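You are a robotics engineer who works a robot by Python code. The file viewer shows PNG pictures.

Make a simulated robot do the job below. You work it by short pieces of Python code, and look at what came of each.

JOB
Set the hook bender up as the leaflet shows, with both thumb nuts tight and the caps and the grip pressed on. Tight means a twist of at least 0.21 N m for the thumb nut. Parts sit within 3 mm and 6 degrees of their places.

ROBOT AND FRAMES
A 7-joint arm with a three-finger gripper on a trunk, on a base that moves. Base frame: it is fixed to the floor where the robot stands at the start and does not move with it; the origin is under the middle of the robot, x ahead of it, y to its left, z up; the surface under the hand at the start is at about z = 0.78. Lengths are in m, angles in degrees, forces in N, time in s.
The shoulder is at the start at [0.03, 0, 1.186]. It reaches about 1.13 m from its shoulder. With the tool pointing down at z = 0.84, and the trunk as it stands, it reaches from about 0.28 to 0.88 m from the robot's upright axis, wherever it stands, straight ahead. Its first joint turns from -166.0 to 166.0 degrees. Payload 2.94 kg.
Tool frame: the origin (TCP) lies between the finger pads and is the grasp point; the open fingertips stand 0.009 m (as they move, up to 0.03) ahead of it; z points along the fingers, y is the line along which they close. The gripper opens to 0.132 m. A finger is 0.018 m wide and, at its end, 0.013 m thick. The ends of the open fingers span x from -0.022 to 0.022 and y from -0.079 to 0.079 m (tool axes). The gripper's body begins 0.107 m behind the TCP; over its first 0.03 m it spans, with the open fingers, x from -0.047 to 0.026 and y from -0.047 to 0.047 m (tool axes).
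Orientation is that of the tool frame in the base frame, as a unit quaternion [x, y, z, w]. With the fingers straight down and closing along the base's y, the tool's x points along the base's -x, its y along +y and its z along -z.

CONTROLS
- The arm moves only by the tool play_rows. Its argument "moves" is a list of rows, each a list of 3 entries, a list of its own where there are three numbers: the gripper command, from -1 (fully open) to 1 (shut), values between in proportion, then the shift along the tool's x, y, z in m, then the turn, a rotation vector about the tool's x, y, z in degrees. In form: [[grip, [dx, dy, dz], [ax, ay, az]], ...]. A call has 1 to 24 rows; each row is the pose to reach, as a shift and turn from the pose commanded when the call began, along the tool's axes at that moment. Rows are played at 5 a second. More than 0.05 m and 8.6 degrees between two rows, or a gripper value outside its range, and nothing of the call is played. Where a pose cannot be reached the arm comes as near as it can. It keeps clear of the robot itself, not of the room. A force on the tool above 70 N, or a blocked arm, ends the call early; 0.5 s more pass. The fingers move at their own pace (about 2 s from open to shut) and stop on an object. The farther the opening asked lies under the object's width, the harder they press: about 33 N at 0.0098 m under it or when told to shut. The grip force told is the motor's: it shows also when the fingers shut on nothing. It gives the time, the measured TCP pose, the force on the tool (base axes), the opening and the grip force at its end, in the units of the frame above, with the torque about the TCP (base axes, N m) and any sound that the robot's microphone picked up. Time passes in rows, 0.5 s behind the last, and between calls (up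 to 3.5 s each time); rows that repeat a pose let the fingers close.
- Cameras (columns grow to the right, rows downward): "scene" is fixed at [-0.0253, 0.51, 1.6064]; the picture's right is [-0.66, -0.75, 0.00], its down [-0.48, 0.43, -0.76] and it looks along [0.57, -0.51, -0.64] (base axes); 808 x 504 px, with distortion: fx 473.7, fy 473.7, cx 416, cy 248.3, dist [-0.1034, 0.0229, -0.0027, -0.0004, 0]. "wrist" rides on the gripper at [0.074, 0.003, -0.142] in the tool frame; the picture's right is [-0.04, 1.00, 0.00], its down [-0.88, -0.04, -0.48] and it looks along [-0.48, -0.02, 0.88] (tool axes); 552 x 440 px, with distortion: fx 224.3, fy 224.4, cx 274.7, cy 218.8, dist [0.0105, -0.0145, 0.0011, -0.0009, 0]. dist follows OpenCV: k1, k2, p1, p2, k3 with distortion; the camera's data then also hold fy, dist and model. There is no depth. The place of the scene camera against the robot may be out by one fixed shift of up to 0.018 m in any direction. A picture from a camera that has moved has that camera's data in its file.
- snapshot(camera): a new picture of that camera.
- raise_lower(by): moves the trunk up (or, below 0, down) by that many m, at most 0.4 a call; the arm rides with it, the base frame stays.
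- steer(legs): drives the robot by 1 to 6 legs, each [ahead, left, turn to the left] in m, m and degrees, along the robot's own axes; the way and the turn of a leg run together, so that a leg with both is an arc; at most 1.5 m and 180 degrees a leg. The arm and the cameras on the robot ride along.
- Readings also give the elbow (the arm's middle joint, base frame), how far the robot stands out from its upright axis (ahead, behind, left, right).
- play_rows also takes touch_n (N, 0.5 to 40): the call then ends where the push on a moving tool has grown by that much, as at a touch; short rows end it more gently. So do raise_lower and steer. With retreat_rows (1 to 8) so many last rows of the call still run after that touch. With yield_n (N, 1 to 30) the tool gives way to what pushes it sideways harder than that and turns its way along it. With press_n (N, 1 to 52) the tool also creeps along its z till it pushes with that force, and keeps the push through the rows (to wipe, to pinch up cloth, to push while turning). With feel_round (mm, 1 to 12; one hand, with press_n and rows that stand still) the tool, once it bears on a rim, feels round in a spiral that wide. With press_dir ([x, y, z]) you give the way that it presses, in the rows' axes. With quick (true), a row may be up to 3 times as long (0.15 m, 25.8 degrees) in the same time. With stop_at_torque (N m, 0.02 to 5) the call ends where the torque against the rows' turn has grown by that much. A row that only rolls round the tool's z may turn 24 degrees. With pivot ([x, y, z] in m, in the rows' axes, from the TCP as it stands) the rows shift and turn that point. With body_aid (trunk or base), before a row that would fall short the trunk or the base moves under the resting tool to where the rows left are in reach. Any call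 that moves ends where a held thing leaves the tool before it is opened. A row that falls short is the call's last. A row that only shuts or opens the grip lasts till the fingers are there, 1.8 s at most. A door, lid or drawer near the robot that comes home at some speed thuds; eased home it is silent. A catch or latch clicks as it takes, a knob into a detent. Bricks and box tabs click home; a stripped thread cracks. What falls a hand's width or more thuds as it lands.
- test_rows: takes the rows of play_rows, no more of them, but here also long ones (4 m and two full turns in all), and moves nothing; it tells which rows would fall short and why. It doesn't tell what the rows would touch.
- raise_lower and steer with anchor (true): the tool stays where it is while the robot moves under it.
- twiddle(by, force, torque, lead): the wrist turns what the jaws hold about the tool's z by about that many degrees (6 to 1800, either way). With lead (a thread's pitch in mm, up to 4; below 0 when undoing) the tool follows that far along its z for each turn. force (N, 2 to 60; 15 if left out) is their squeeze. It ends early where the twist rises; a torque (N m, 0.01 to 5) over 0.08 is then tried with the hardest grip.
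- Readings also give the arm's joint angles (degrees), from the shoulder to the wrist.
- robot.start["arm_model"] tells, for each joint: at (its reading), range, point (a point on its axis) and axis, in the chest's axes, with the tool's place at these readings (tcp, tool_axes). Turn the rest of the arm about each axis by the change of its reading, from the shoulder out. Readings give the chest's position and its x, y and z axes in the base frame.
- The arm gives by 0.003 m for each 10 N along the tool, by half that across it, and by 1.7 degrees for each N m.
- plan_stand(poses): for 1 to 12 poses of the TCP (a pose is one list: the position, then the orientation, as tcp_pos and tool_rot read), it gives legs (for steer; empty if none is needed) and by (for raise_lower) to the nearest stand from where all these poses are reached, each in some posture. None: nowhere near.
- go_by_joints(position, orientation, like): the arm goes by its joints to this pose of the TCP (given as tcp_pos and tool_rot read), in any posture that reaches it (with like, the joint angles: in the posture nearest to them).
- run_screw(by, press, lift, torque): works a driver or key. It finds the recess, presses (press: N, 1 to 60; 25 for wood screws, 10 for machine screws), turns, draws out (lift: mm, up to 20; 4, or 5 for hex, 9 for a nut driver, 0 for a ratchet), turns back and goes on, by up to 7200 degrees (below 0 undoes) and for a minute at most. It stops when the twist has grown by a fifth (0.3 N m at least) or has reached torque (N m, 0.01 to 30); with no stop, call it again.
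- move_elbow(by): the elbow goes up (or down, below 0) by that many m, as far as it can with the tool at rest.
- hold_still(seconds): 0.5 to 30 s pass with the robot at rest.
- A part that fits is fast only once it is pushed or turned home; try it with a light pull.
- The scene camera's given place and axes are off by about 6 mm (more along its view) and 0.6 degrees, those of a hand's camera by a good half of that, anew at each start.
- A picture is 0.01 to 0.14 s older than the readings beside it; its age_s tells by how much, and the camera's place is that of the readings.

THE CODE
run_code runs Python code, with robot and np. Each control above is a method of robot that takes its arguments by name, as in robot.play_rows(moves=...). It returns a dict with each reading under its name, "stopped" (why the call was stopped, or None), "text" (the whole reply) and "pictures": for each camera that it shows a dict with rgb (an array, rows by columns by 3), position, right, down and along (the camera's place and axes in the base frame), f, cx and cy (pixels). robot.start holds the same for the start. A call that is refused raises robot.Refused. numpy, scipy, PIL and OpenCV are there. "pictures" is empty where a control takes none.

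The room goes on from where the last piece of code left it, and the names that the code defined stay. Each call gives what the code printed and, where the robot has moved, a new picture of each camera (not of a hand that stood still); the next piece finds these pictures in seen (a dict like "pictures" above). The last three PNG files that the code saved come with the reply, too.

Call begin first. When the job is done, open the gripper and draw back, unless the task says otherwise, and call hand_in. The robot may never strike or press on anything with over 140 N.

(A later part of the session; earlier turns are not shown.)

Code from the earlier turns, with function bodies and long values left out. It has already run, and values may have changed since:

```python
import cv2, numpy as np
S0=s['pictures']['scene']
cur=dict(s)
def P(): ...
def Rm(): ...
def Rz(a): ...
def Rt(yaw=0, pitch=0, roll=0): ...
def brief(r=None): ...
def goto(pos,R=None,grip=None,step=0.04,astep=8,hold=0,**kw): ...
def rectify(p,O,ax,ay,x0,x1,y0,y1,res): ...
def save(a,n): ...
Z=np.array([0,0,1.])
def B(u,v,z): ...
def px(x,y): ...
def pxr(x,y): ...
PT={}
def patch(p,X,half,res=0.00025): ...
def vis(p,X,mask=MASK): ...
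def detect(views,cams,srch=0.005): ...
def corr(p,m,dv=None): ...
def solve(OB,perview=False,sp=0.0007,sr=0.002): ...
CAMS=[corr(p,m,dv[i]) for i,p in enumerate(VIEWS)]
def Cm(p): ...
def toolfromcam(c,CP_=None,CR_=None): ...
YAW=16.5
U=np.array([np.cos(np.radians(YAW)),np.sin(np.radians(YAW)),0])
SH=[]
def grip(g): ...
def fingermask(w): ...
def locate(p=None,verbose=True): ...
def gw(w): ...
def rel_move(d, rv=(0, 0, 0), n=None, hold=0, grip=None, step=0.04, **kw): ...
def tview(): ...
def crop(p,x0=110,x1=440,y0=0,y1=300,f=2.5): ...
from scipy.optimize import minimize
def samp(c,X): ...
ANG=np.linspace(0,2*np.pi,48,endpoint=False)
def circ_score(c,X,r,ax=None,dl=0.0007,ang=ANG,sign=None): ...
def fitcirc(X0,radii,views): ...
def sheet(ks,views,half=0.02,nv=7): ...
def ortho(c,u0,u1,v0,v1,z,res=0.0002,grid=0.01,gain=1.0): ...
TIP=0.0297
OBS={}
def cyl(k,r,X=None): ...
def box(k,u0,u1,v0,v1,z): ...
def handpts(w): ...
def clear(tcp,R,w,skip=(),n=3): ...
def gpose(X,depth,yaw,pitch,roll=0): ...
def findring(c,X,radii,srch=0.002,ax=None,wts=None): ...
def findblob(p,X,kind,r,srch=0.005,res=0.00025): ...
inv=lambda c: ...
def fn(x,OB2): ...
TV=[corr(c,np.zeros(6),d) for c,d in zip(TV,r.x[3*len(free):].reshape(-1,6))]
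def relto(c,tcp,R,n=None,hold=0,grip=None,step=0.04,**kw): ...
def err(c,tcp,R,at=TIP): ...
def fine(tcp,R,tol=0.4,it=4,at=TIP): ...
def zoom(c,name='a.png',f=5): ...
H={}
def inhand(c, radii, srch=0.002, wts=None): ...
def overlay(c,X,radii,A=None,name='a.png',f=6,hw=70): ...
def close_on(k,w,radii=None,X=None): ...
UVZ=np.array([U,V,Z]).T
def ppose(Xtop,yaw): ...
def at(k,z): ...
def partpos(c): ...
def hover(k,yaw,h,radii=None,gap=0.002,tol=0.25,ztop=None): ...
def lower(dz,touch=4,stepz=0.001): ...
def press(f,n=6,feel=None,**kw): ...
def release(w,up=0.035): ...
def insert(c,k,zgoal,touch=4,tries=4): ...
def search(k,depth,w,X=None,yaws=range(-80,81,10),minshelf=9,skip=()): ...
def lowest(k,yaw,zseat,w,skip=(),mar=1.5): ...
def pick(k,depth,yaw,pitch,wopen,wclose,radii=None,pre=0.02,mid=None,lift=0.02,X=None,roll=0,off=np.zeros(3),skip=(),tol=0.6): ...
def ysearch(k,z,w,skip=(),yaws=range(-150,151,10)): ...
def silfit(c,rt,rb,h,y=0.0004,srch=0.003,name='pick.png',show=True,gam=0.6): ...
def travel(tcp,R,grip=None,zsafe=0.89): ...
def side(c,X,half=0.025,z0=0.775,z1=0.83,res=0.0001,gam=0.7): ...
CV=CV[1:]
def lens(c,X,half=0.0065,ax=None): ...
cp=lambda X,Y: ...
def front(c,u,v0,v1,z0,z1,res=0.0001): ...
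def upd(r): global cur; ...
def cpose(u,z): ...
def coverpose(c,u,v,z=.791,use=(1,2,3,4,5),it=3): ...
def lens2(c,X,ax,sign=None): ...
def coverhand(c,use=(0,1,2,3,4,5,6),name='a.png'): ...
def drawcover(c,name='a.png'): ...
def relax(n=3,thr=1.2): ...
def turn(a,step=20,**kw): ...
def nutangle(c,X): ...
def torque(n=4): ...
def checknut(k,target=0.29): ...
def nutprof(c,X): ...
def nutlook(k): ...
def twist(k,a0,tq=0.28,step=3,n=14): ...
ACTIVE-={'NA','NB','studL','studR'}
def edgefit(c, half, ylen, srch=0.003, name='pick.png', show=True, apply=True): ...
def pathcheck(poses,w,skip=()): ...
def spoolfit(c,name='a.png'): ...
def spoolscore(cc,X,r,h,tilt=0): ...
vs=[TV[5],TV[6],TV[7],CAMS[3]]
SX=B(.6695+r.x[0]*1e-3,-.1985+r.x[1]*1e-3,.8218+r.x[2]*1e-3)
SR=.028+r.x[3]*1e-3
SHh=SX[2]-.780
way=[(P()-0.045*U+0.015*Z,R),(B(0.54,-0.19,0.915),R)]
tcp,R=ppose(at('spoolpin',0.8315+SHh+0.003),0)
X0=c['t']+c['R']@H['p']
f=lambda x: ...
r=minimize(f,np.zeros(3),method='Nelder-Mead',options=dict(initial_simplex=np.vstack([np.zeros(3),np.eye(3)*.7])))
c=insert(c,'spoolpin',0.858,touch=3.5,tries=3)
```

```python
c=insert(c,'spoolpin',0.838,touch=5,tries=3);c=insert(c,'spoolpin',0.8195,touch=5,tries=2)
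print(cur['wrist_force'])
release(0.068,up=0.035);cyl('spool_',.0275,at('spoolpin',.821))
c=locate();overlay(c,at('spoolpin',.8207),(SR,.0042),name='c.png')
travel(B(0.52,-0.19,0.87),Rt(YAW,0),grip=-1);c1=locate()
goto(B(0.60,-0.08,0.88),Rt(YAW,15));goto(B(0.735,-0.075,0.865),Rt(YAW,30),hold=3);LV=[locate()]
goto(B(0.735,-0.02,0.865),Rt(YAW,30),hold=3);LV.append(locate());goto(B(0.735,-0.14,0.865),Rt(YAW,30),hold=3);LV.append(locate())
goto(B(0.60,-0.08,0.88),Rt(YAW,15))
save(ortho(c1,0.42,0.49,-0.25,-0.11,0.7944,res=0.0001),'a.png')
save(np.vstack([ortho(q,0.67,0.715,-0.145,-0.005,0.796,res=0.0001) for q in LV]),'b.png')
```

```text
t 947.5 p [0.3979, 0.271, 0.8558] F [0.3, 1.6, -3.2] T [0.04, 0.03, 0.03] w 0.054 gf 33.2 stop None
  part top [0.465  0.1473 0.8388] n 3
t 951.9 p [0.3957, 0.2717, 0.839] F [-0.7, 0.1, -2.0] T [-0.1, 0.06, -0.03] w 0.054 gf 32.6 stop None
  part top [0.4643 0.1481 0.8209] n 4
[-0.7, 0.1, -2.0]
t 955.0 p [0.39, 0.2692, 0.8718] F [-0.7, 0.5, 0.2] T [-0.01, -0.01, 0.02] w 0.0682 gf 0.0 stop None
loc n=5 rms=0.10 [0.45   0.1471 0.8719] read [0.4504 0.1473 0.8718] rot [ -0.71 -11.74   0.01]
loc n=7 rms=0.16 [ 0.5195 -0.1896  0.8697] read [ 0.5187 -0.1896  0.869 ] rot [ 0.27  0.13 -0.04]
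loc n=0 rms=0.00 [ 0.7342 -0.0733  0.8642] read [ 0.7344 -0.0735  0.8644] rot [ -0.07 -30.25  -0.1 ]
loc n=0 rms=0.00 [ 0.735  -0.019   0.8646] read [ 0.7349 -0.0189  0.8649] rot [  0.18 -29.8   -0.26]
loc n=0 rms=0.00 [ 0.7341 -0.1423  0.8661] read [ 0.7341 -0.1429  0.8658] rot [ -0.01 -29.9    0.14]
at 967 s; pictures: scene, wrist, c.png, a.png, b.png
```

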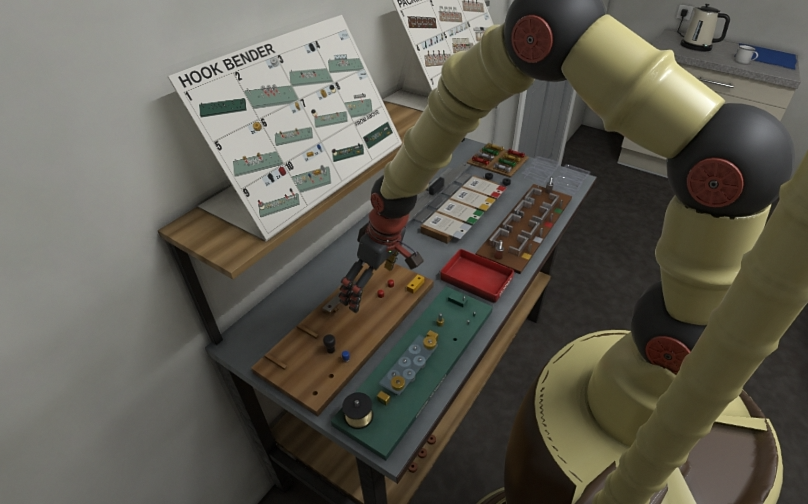

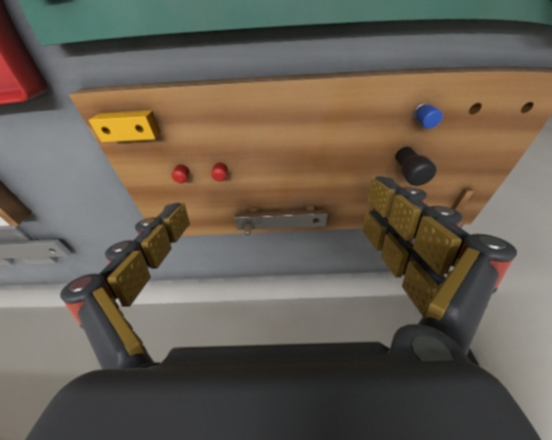

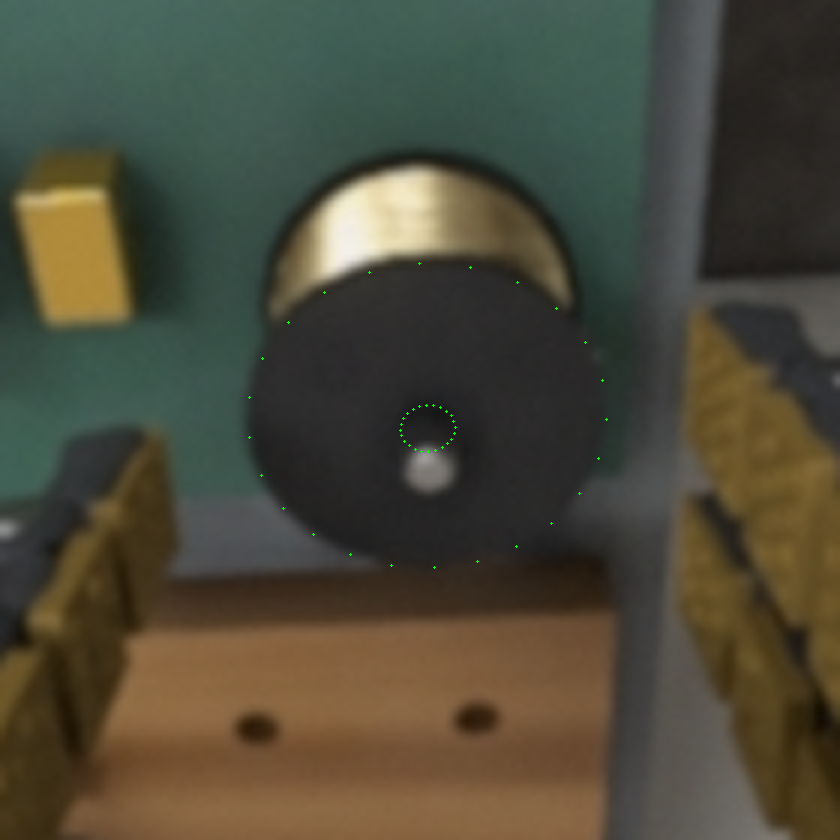

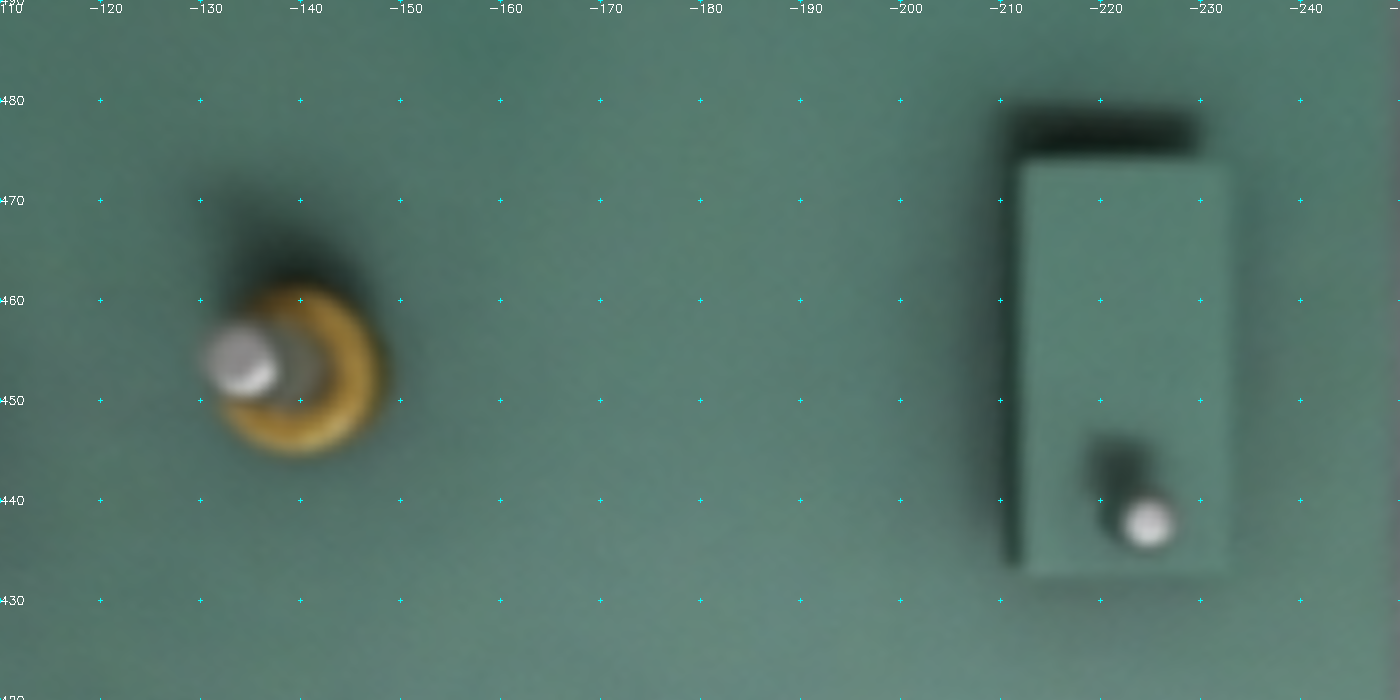

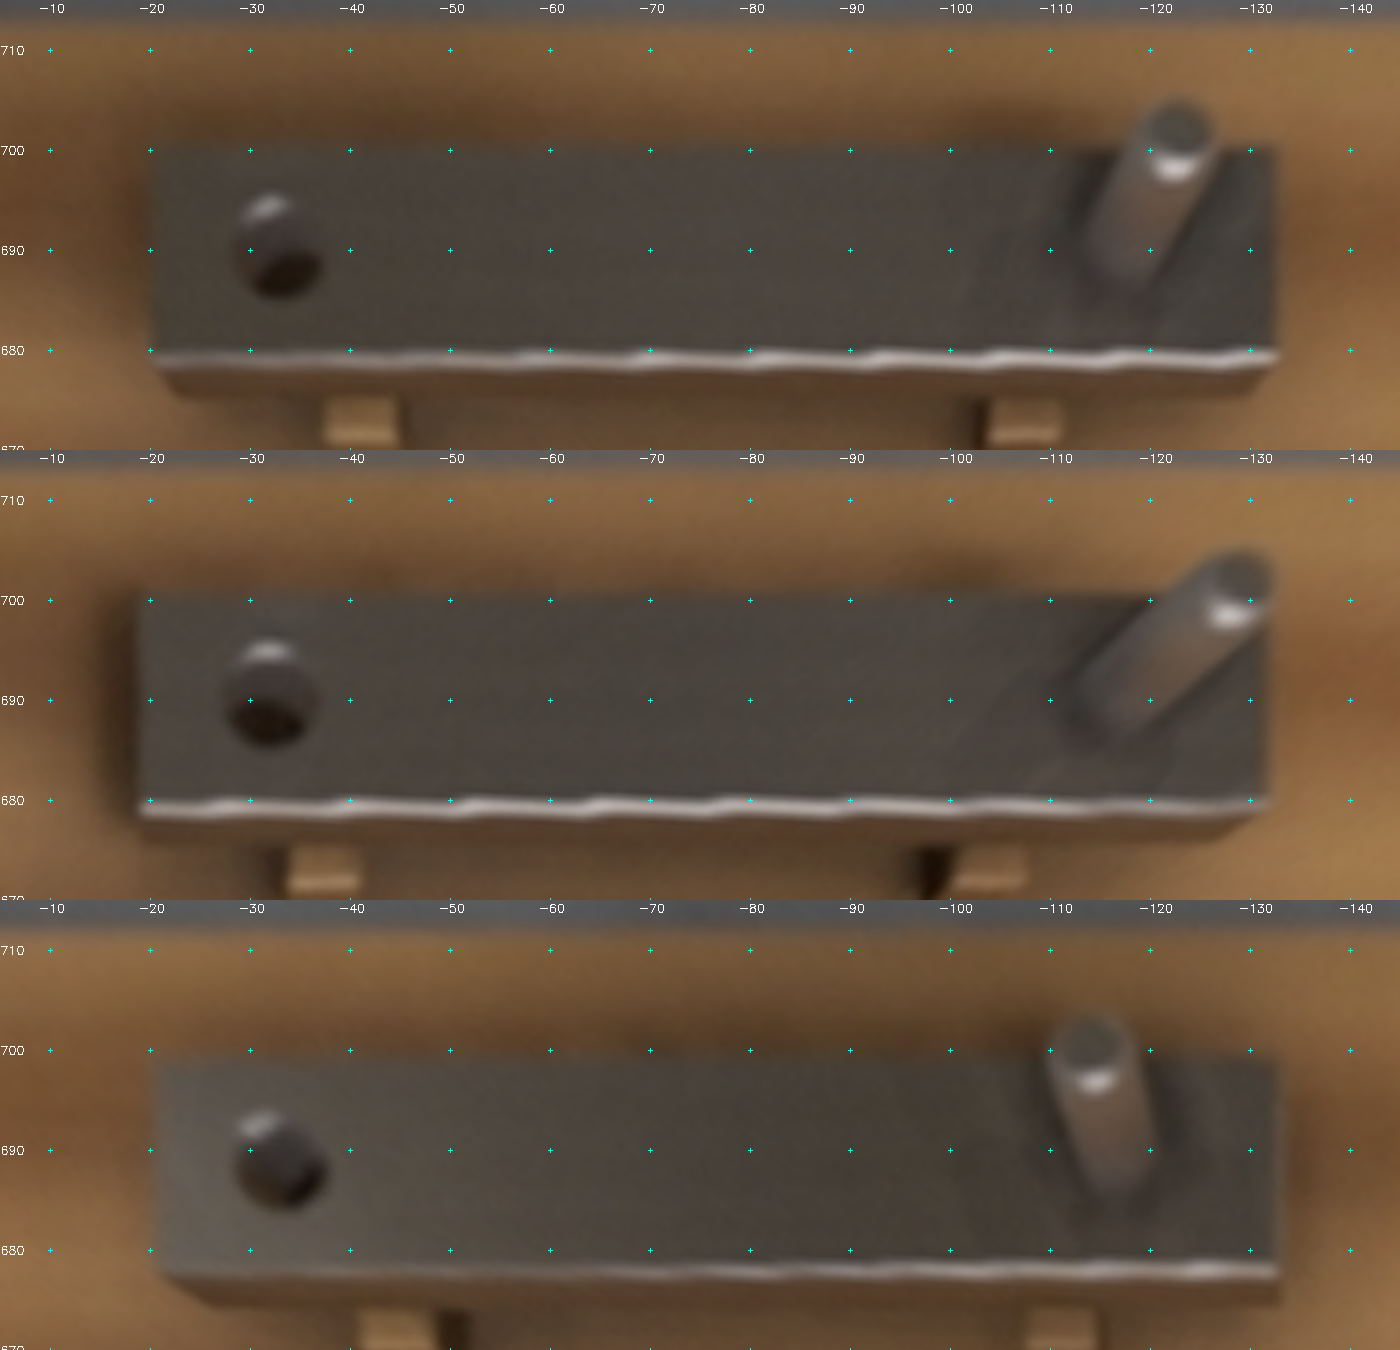

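```python
def tipz(w): return 0.0299-(0.0631-np.sqrt(0.0631**2-(w/2-0.019)**2))
_hp=handpts
def handpts(w):
    q=_hp(w);q[:,2]+=min(0,tipz(w)-TIP);return q
OBS.pop('rail1',None);OBS.pop('rail2',None);box('block',.4325,.474,-.233,-.2125,.7944)
box('lever',.6785,.7005,-.1325,-.0198,.796)
PT['lev']=B(.6895,-.0762,.796)
R=Rt(YAW,16.3);tcp=B(.6895,-.0762,.792)+R[:,2]*0.0045-R[:,2]*tipz(.1125)
print(tipz(.1125),tipz(.124),clear(tcp,R,.1125,skip=['lever']),clear(tcp,R,.124))
way=[(B(0.62,-0.0762,0.865),R),(tcp-R[:,2]*0.022-0.006*U,R),(tcp-R[:,2]*0.012,R)]
w=pathcheck(way,.124)
if min(w)>3:
    for q,Rq in way: goto(q,Rq,grip=gw(0.124),hold=1,step=0.015)
    c=fine(*way[-1],tol=0.7,it=2);brief()
    save(ortho(c,0.665,0.725,-0.155,0.005,0.796,res=0.0001),'a.png')
```

```text
0.01773179262503922 0.012980190558290246 ([(12.0, 'levp'), (19.5, 'rail4'), (20.0, 'rail3')], 'floor', 1.1, 'shelf', 10.1) ([(5.6, 'lever'), (17.7, 'levp'), (25.2, 'rail4')], 'floor', 5.7, 'shelf', 10.1)
path clear parts/shelf (7.7, 12.8)
  n 0 err mm [-0.14 -1.06 -0.62] deg [0.08 0.06 0.1 ]
  n 0 err mm [ 0.08 -0.06 -1.2 ] deg [0.09 0.05 0.05]
t 971.8 p [0.6763, 0.1213, 0.815] F [-0.1, -0.3, 1.1] T [0.01, 0.0, 0.0] w 0.1245 gf 0.1 stop None
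at 972 s; pictures: scene, wrist, a.png
```

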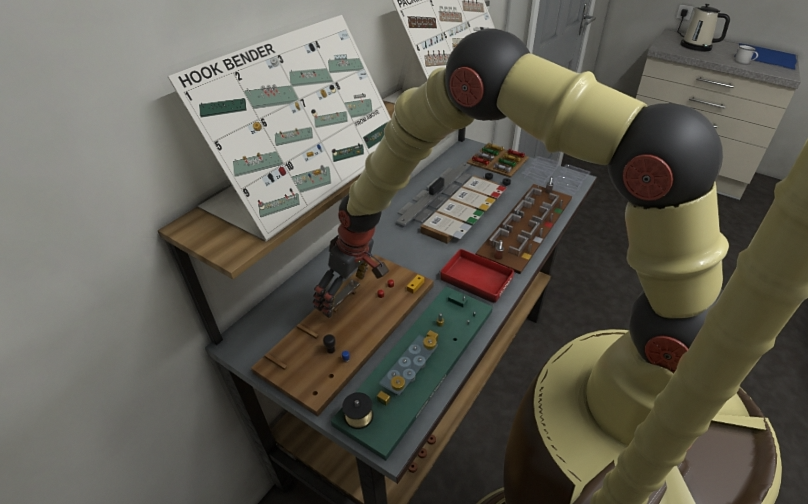

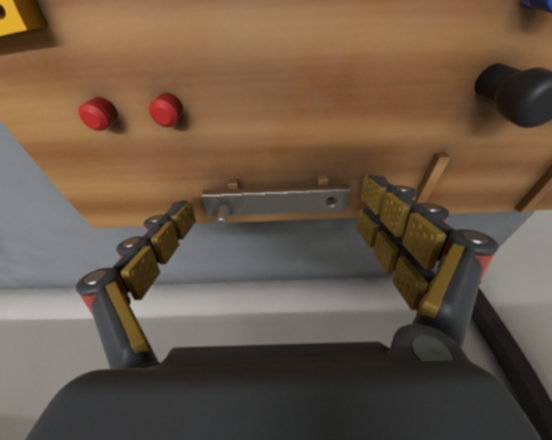

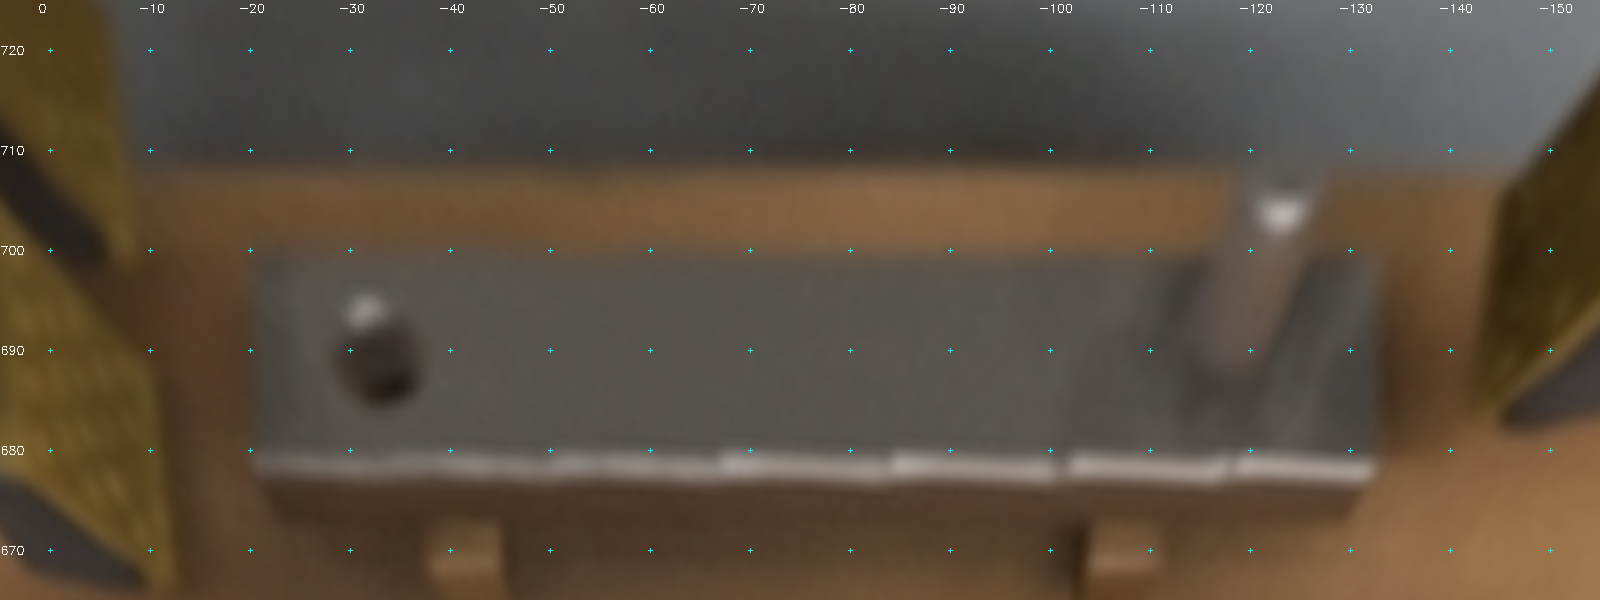

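```python
tcp=tcp-0.0008*U
r=relto(c,tcp-R[:,2]*0.001,R,n=8,hold=2,touch_n=3);c=locate();print(err(c,tcp,R))
grip(gw(0.117));r=rel_move(R[:,2]*0.007,n=10,hold=1,touch_n=2.5);brief();c=locate();print(err(c,tcp,R))
rel_move(-R[:,2]*0.0032,n=2,hold=2);c=locate();print(err(c,tcp,R))
c=close_on('lever',0.100,None,B(.6888,-.0324,.796));print(cur.get('mean force'))
save(ortho(c,0.665,0.725,-0.155,0.005,0.796,res=0.0001),'a.png');cL=c
```

```text
loc n=0 rms=0.00 [ 0.6841 -0.074   0.8056] read [ 0.6843 -0.0736  0.8052] rot [ -0.17 -16.26  -0.06]
(array([-0.864 ,  2.2863,  0.8962]), array([0.1412, 0.0832, 0.0857]))
t 977.3 p [0.6798, 0.1224, 0.8009] F [0.2, -1.5, 1.4] T [0.02, -0.01, 0.03] w 0.1174 gf 0.1 stop stopped in row 9: the force on the tool changed by as much as was asked; the commanded pose now lies on the row's line, as far along as the tool got
loc n=0 rms=0.00 [ 0.6866 -0.0749  0.8011] read [ 0.6866 -0.0757  0.8009] rot [ -0.04 -16.12  -0.04]
(array([ 1.5262,  1.339 , -3.6189]), array([-0.0164,  0.1874,  0.0468]))
loc n=0 rms=0.00 [ 0.6856 -0.0759  0.8049] read [ 0.6852 -0.0757  0.8054] rot [ -0.01 -16.22  -0.12]
(array([0.5274, 0.2772, 0.2082]), array([-0.0298,  0.0705,  0.1169]))
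t 980.2 p [0.679, 0.1223, 0.8041] F [1.5, -3.6, 1.9] T [-0.03, -0.02, -0.01] w 0.1128 gf 32.8 stop None
loc n=0 rms=0.00 [ 0.6853 -0.0754  0.8047] read [ 0.6858 -0.0756  0.8041] rot [  0.1  -16.21  -0.07]
  expected mm [-0.97 43.01  9.22]
[0.88, -2.63, 2.15]
at 980 s; pictures: scene, wrist, a.png
```

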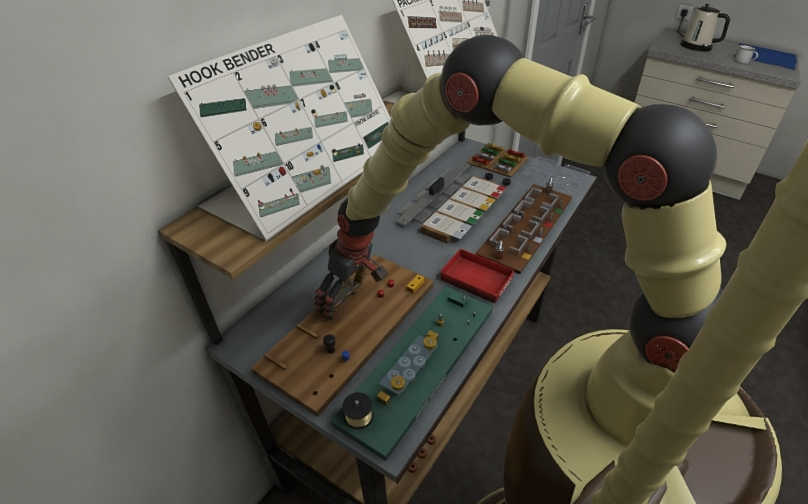

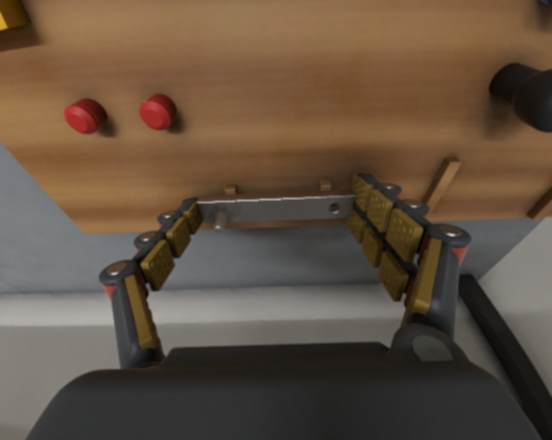

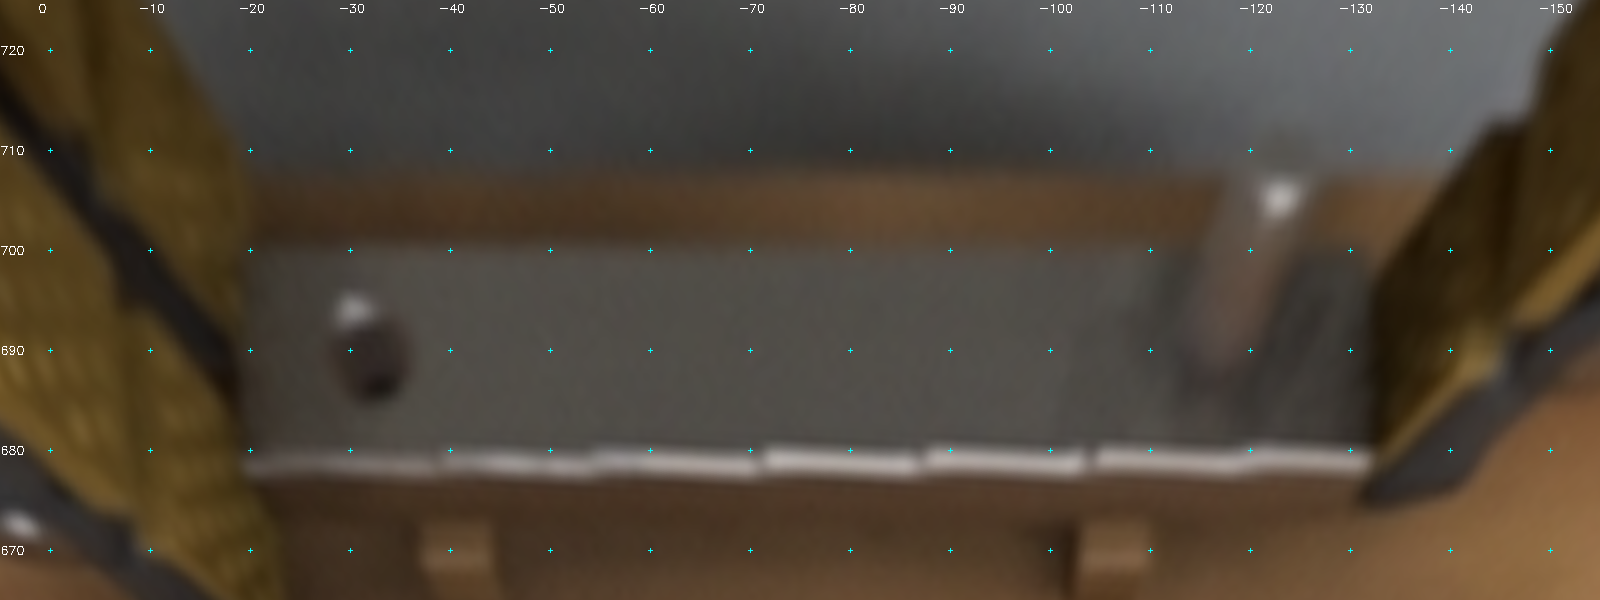

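```python
H['p']=c['R'].T@(B(.6892,-.0318,.796)-c['t']);H['R']=c['R'].T@UVZ@Rz(0.35)
r=rel_move(-Rm()[:,2]*0.02,n=6,hold=2,touch_n=10);brief();print(cur.get('mean force'))
def leverview(c,name='a.png'):
    X=c['t']+c['R']@H['p'];A=c['R']@H['R'];res=0.0001
    im=rectify(c,X,-A[:,1],A[:,0],-0.025,0.115,-0.022,0.025,res);im=(255*(im/255.)**.7).astype(np.uint8)
    f=lambda a,b:(int(round((a+0.025)/res)),int(round((0.025-b)/res)))
    for an in ANG[::2]: cv2.circle(im,f(.0045*np.cos(an),.0045*np.sin(an)),1,(0,255,0),-1)
    for a in np.linspace(-.0126,.1,20):
        for b in(-.011,.011): cv2.circle(im,f(a,b),2,(0,255,0),-1)
    if name: save(im,name)
    return im
c=locate();i1=leverview(c,None)
R=Rm();way=[(P()-0.04*U+0.012*Z,R),(B(0.57,-0.09,0.865),R)]
w=pathcheck(way,.113)
for q,Rq in way: goto(q,Rq,step=0.015)
ACTIVE.discard('pivot');PT['piv']=B(.4531,-.139,.8132)
tcp,R=ppose(at('piv',0.85),0);goto(tcp,R,step=0.02)
tcp,R=ppose(at('piv',0.827),0);goto(tcp,R,step=0.005,hold=3);c=locate()
save(np.vstack([i1,leverview(c,None)]),'a.png');print(clear(*ppose(at('piv',.8024),0),.124))
```

```text
t 982.0 p [0.6739, 0.1207, 0.8237] F [0.1, -0.5, -1.0] T [-0.05, 0.03, 0.01] w 0.1128 gf 32.7 stop None
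[-0.35, 0.15, -1.22]
loc n=0 rms=0.00 [ 0.6803 -0.0753  0.8237] read [ 0.6804 -0.0757  0.8237] rot [ -0.06 -16.08  -0.06]
path clear parts/shelf (11.7, 11.7)
loc n=6 rms=0.15 [ 0.449  -0.1822  0.8367] read [ 0.4486 -0.1822  0.8366] rot [  0.06 -16.12   0.37]
([(7.4, 'redtray'), (7.5, 'GA_'), (11.2, 'bush_')], 'floor', 11.9, 'shelf', 230.5)
at 989 s; pictures: scene, wrist, a.png
```

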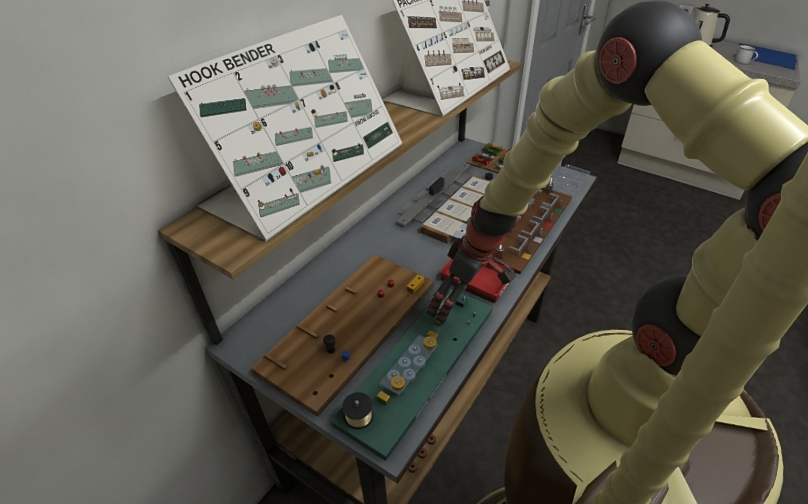

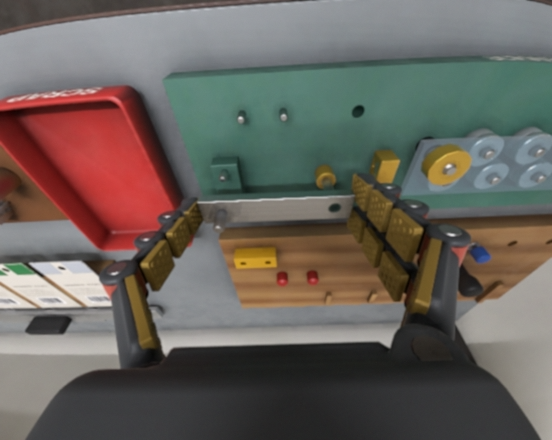

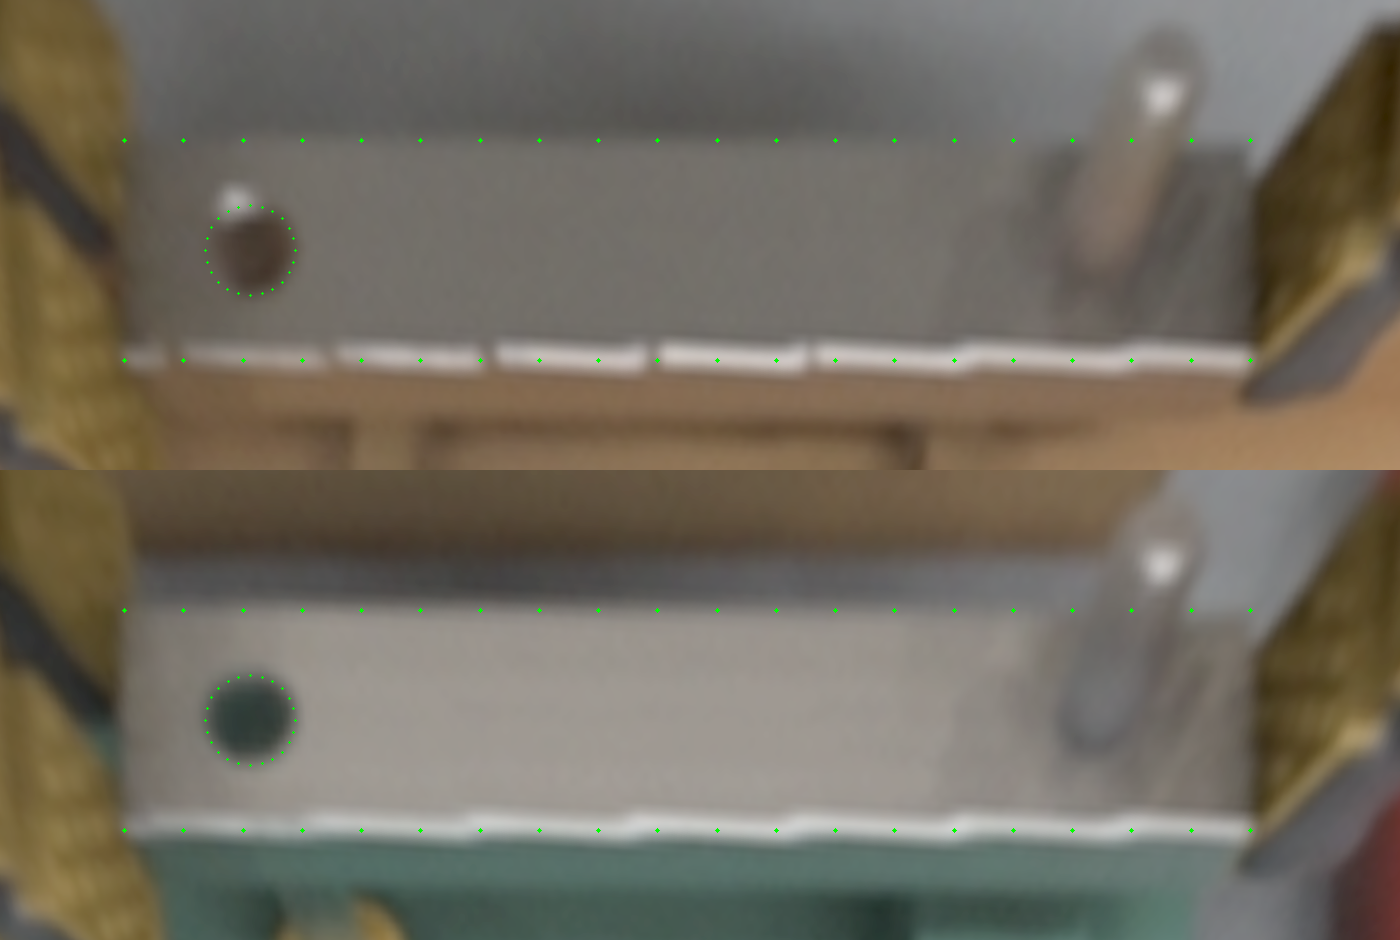

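```python
H['p']+=H['R']@np.array([0.0002,0,0])
tcp,R=ppose(at('piv',0.8235),0.6);relto(c,tcp,R,n=3,hold=2,touch_n=3);c=fine(tcp,R,tol=0.4,it=3,at=0.015);print(partpos(c))
c=insert(c,'piv',0.812,touch=3.5,tries=3);leverview(c)
```

```text
n 7 err mm [ 0.93  0.81 -0.07] deg [ 0.05  0.16 -0.18]
  n 5 err mm [ 0.61 -0.21  0.2 ] deg [-0.35 -0.1   0.34]
  n 8 err mm [-1.36  0.74  0.28] deg [ 0.42 -0.1  -0.15]
  n 6 err mm [-0.08 -1.09 -0.37] deg [ 0.41 -0.04 -0.19]
[ 0.4531 -0.1401  0.8234]
t 994.3 p [0.4823, -0.0469, 0.8277] F [-0.4, 2.9, -1.4] T [0.02, 0.02, 0.0] w 0.1128 gf 32.8 stop stopped in row 6: the force on the tool changed by as much as was asked; the commanded pose now lies on the row's line, as far along as the tool got
  part top [ 0.4533 -0.1393  0.8185] n 7
t 996.1 p [0.4827, -0.0477, 0.8248] F [0.4, 1.6, -2.1] T [0.02, -0.01, -0.01] w 0.1128 gf 32.8 stop stopped in row 4: the force on the tool changed by as much as was asked; the commanded pose now lies on the row's line, as far along as the tool got
  part top [ 0.4534 -0.1393  0.8173] n 6
t 998.2 p [0.482, -0.0465, 0.8207] F [0.0, 0.1, -2.7] T [-0.05, -0.08, -0.08] w 0.1128 gf 32.7 stop None
  part top [ 0.4531 -0.1386  0.8121] n 7
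at 998 s; pictures: scene, wrist, a.png
```

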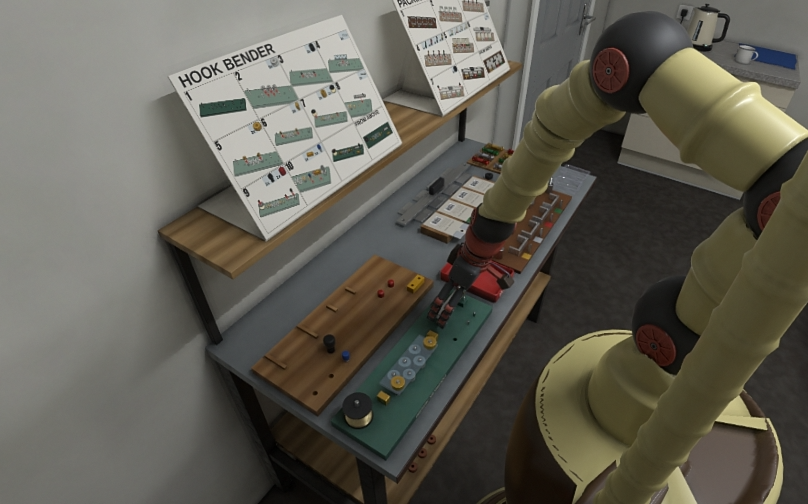

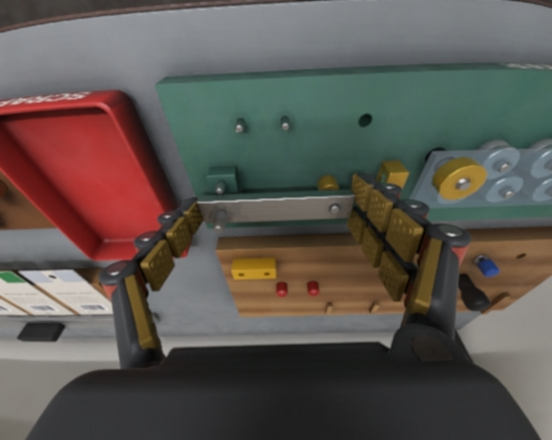

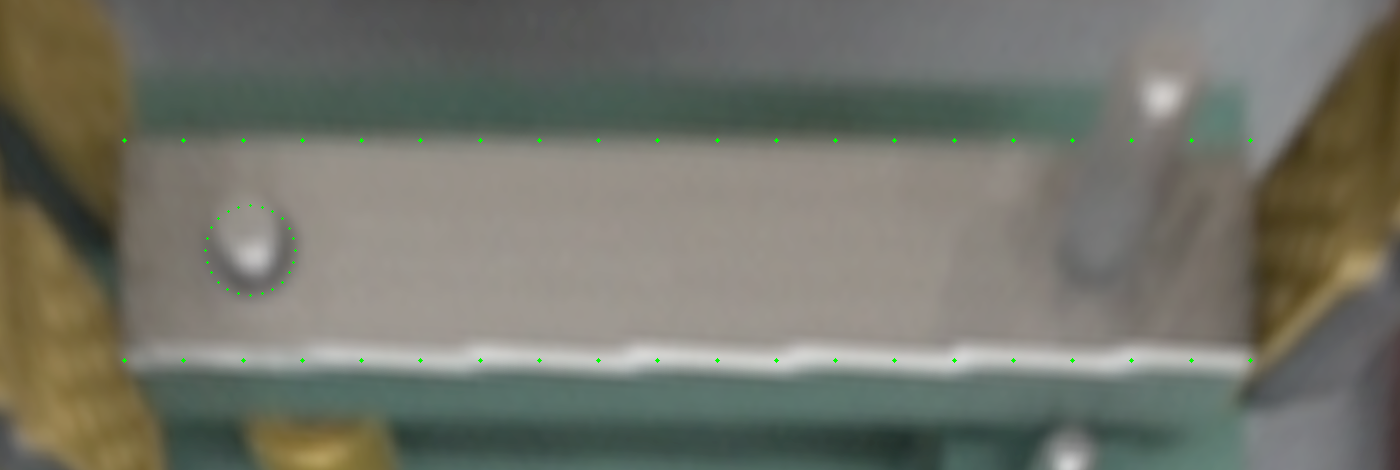

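```python
c=insert(c,'piv',0.801,touch=4,tries=2)
release(0.124,up=0.04);box('lever_',.442,.465,-.239,-.1264,.8024)
travel(B(0.52,-0.185,0.865),Rt(YAW,0),grip=-1);c1=locate()
goto(B(0.47,-0.14,0.87),Rt(YAW+60,0),hold=3);c2=locate()
goto(B(0.46,-0.22,0.87),Rt(YAW-70,0),hold=3);c3=locate()
save(np.vstack([ortho(q,0.43,0.48,-0.25,-0.11,0.8024,res=0.0001) for q in(c1,c2,c3)]),'a.png')
save(np.hstack([side(q,PT['grip'],z0=.77,z1=.84) for q in(CV[3],SH[0],S0)]),'b.png')
save(np.hstack([side(q,PT['capA'],z0=.77,z1=.81) for q in(CV[3],SH[0],S0)]),'c.png')
```

```text
t 1000.1 p [0.4816, -0.0475, 0.8154] F [2.0, 1.0, -1.7] T [0.07, -0.03, -0.09] w 0.1128 gf 33.3 stop stopped in row 7: the force on the tool changed by as much as was asked; the commanded pose now lies on the row's line, as far along as the tool got
  part top [ 0.4529 -0.1387  0.8078] n 7
t 1002.6 p [0.4829, -0.0474, 0.8105] F [-0.7, 1.1, -0.7] T [0.02, 0.02, -0.03] w 0.1128 gf 32.4 stop stopped in row 8: the force on the tool changed by as much as was asked; the commanded pose now lies on the row's line, as far along as the tool got
  part top [ 0.4531 -0.1393  0.8018] n 7
t 1005.7 p [0.4716, -0.0512, 0.8477] F [-0.2, -0.7, -0.3] T [-0.01, 0.01, 0.04] w 0.1246 gf 0.1 stop None
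loc n=8 rms=0.14 [ 0.5221 -0.1841  0.8636] read [ 0.5223 -0.1844  0.8628] rot [ 0.05 -0.15  0.1 ]
loc n=9 rms=0.13 [ 0.4702 -0.1398  0.8714] read [ 0.4695 -0.1391  0.8714] rot [ -0.01   0.12 -60.02]
loc n=4 rms=0.19 [ 0.4592 -0.219   0.8687] read [ 0.4597 -0.2197  0.8681] rot [-0.4   0.1  69.76]
at 1016 s; pictures: scene, wrist, a.png, b.png, c.png
```

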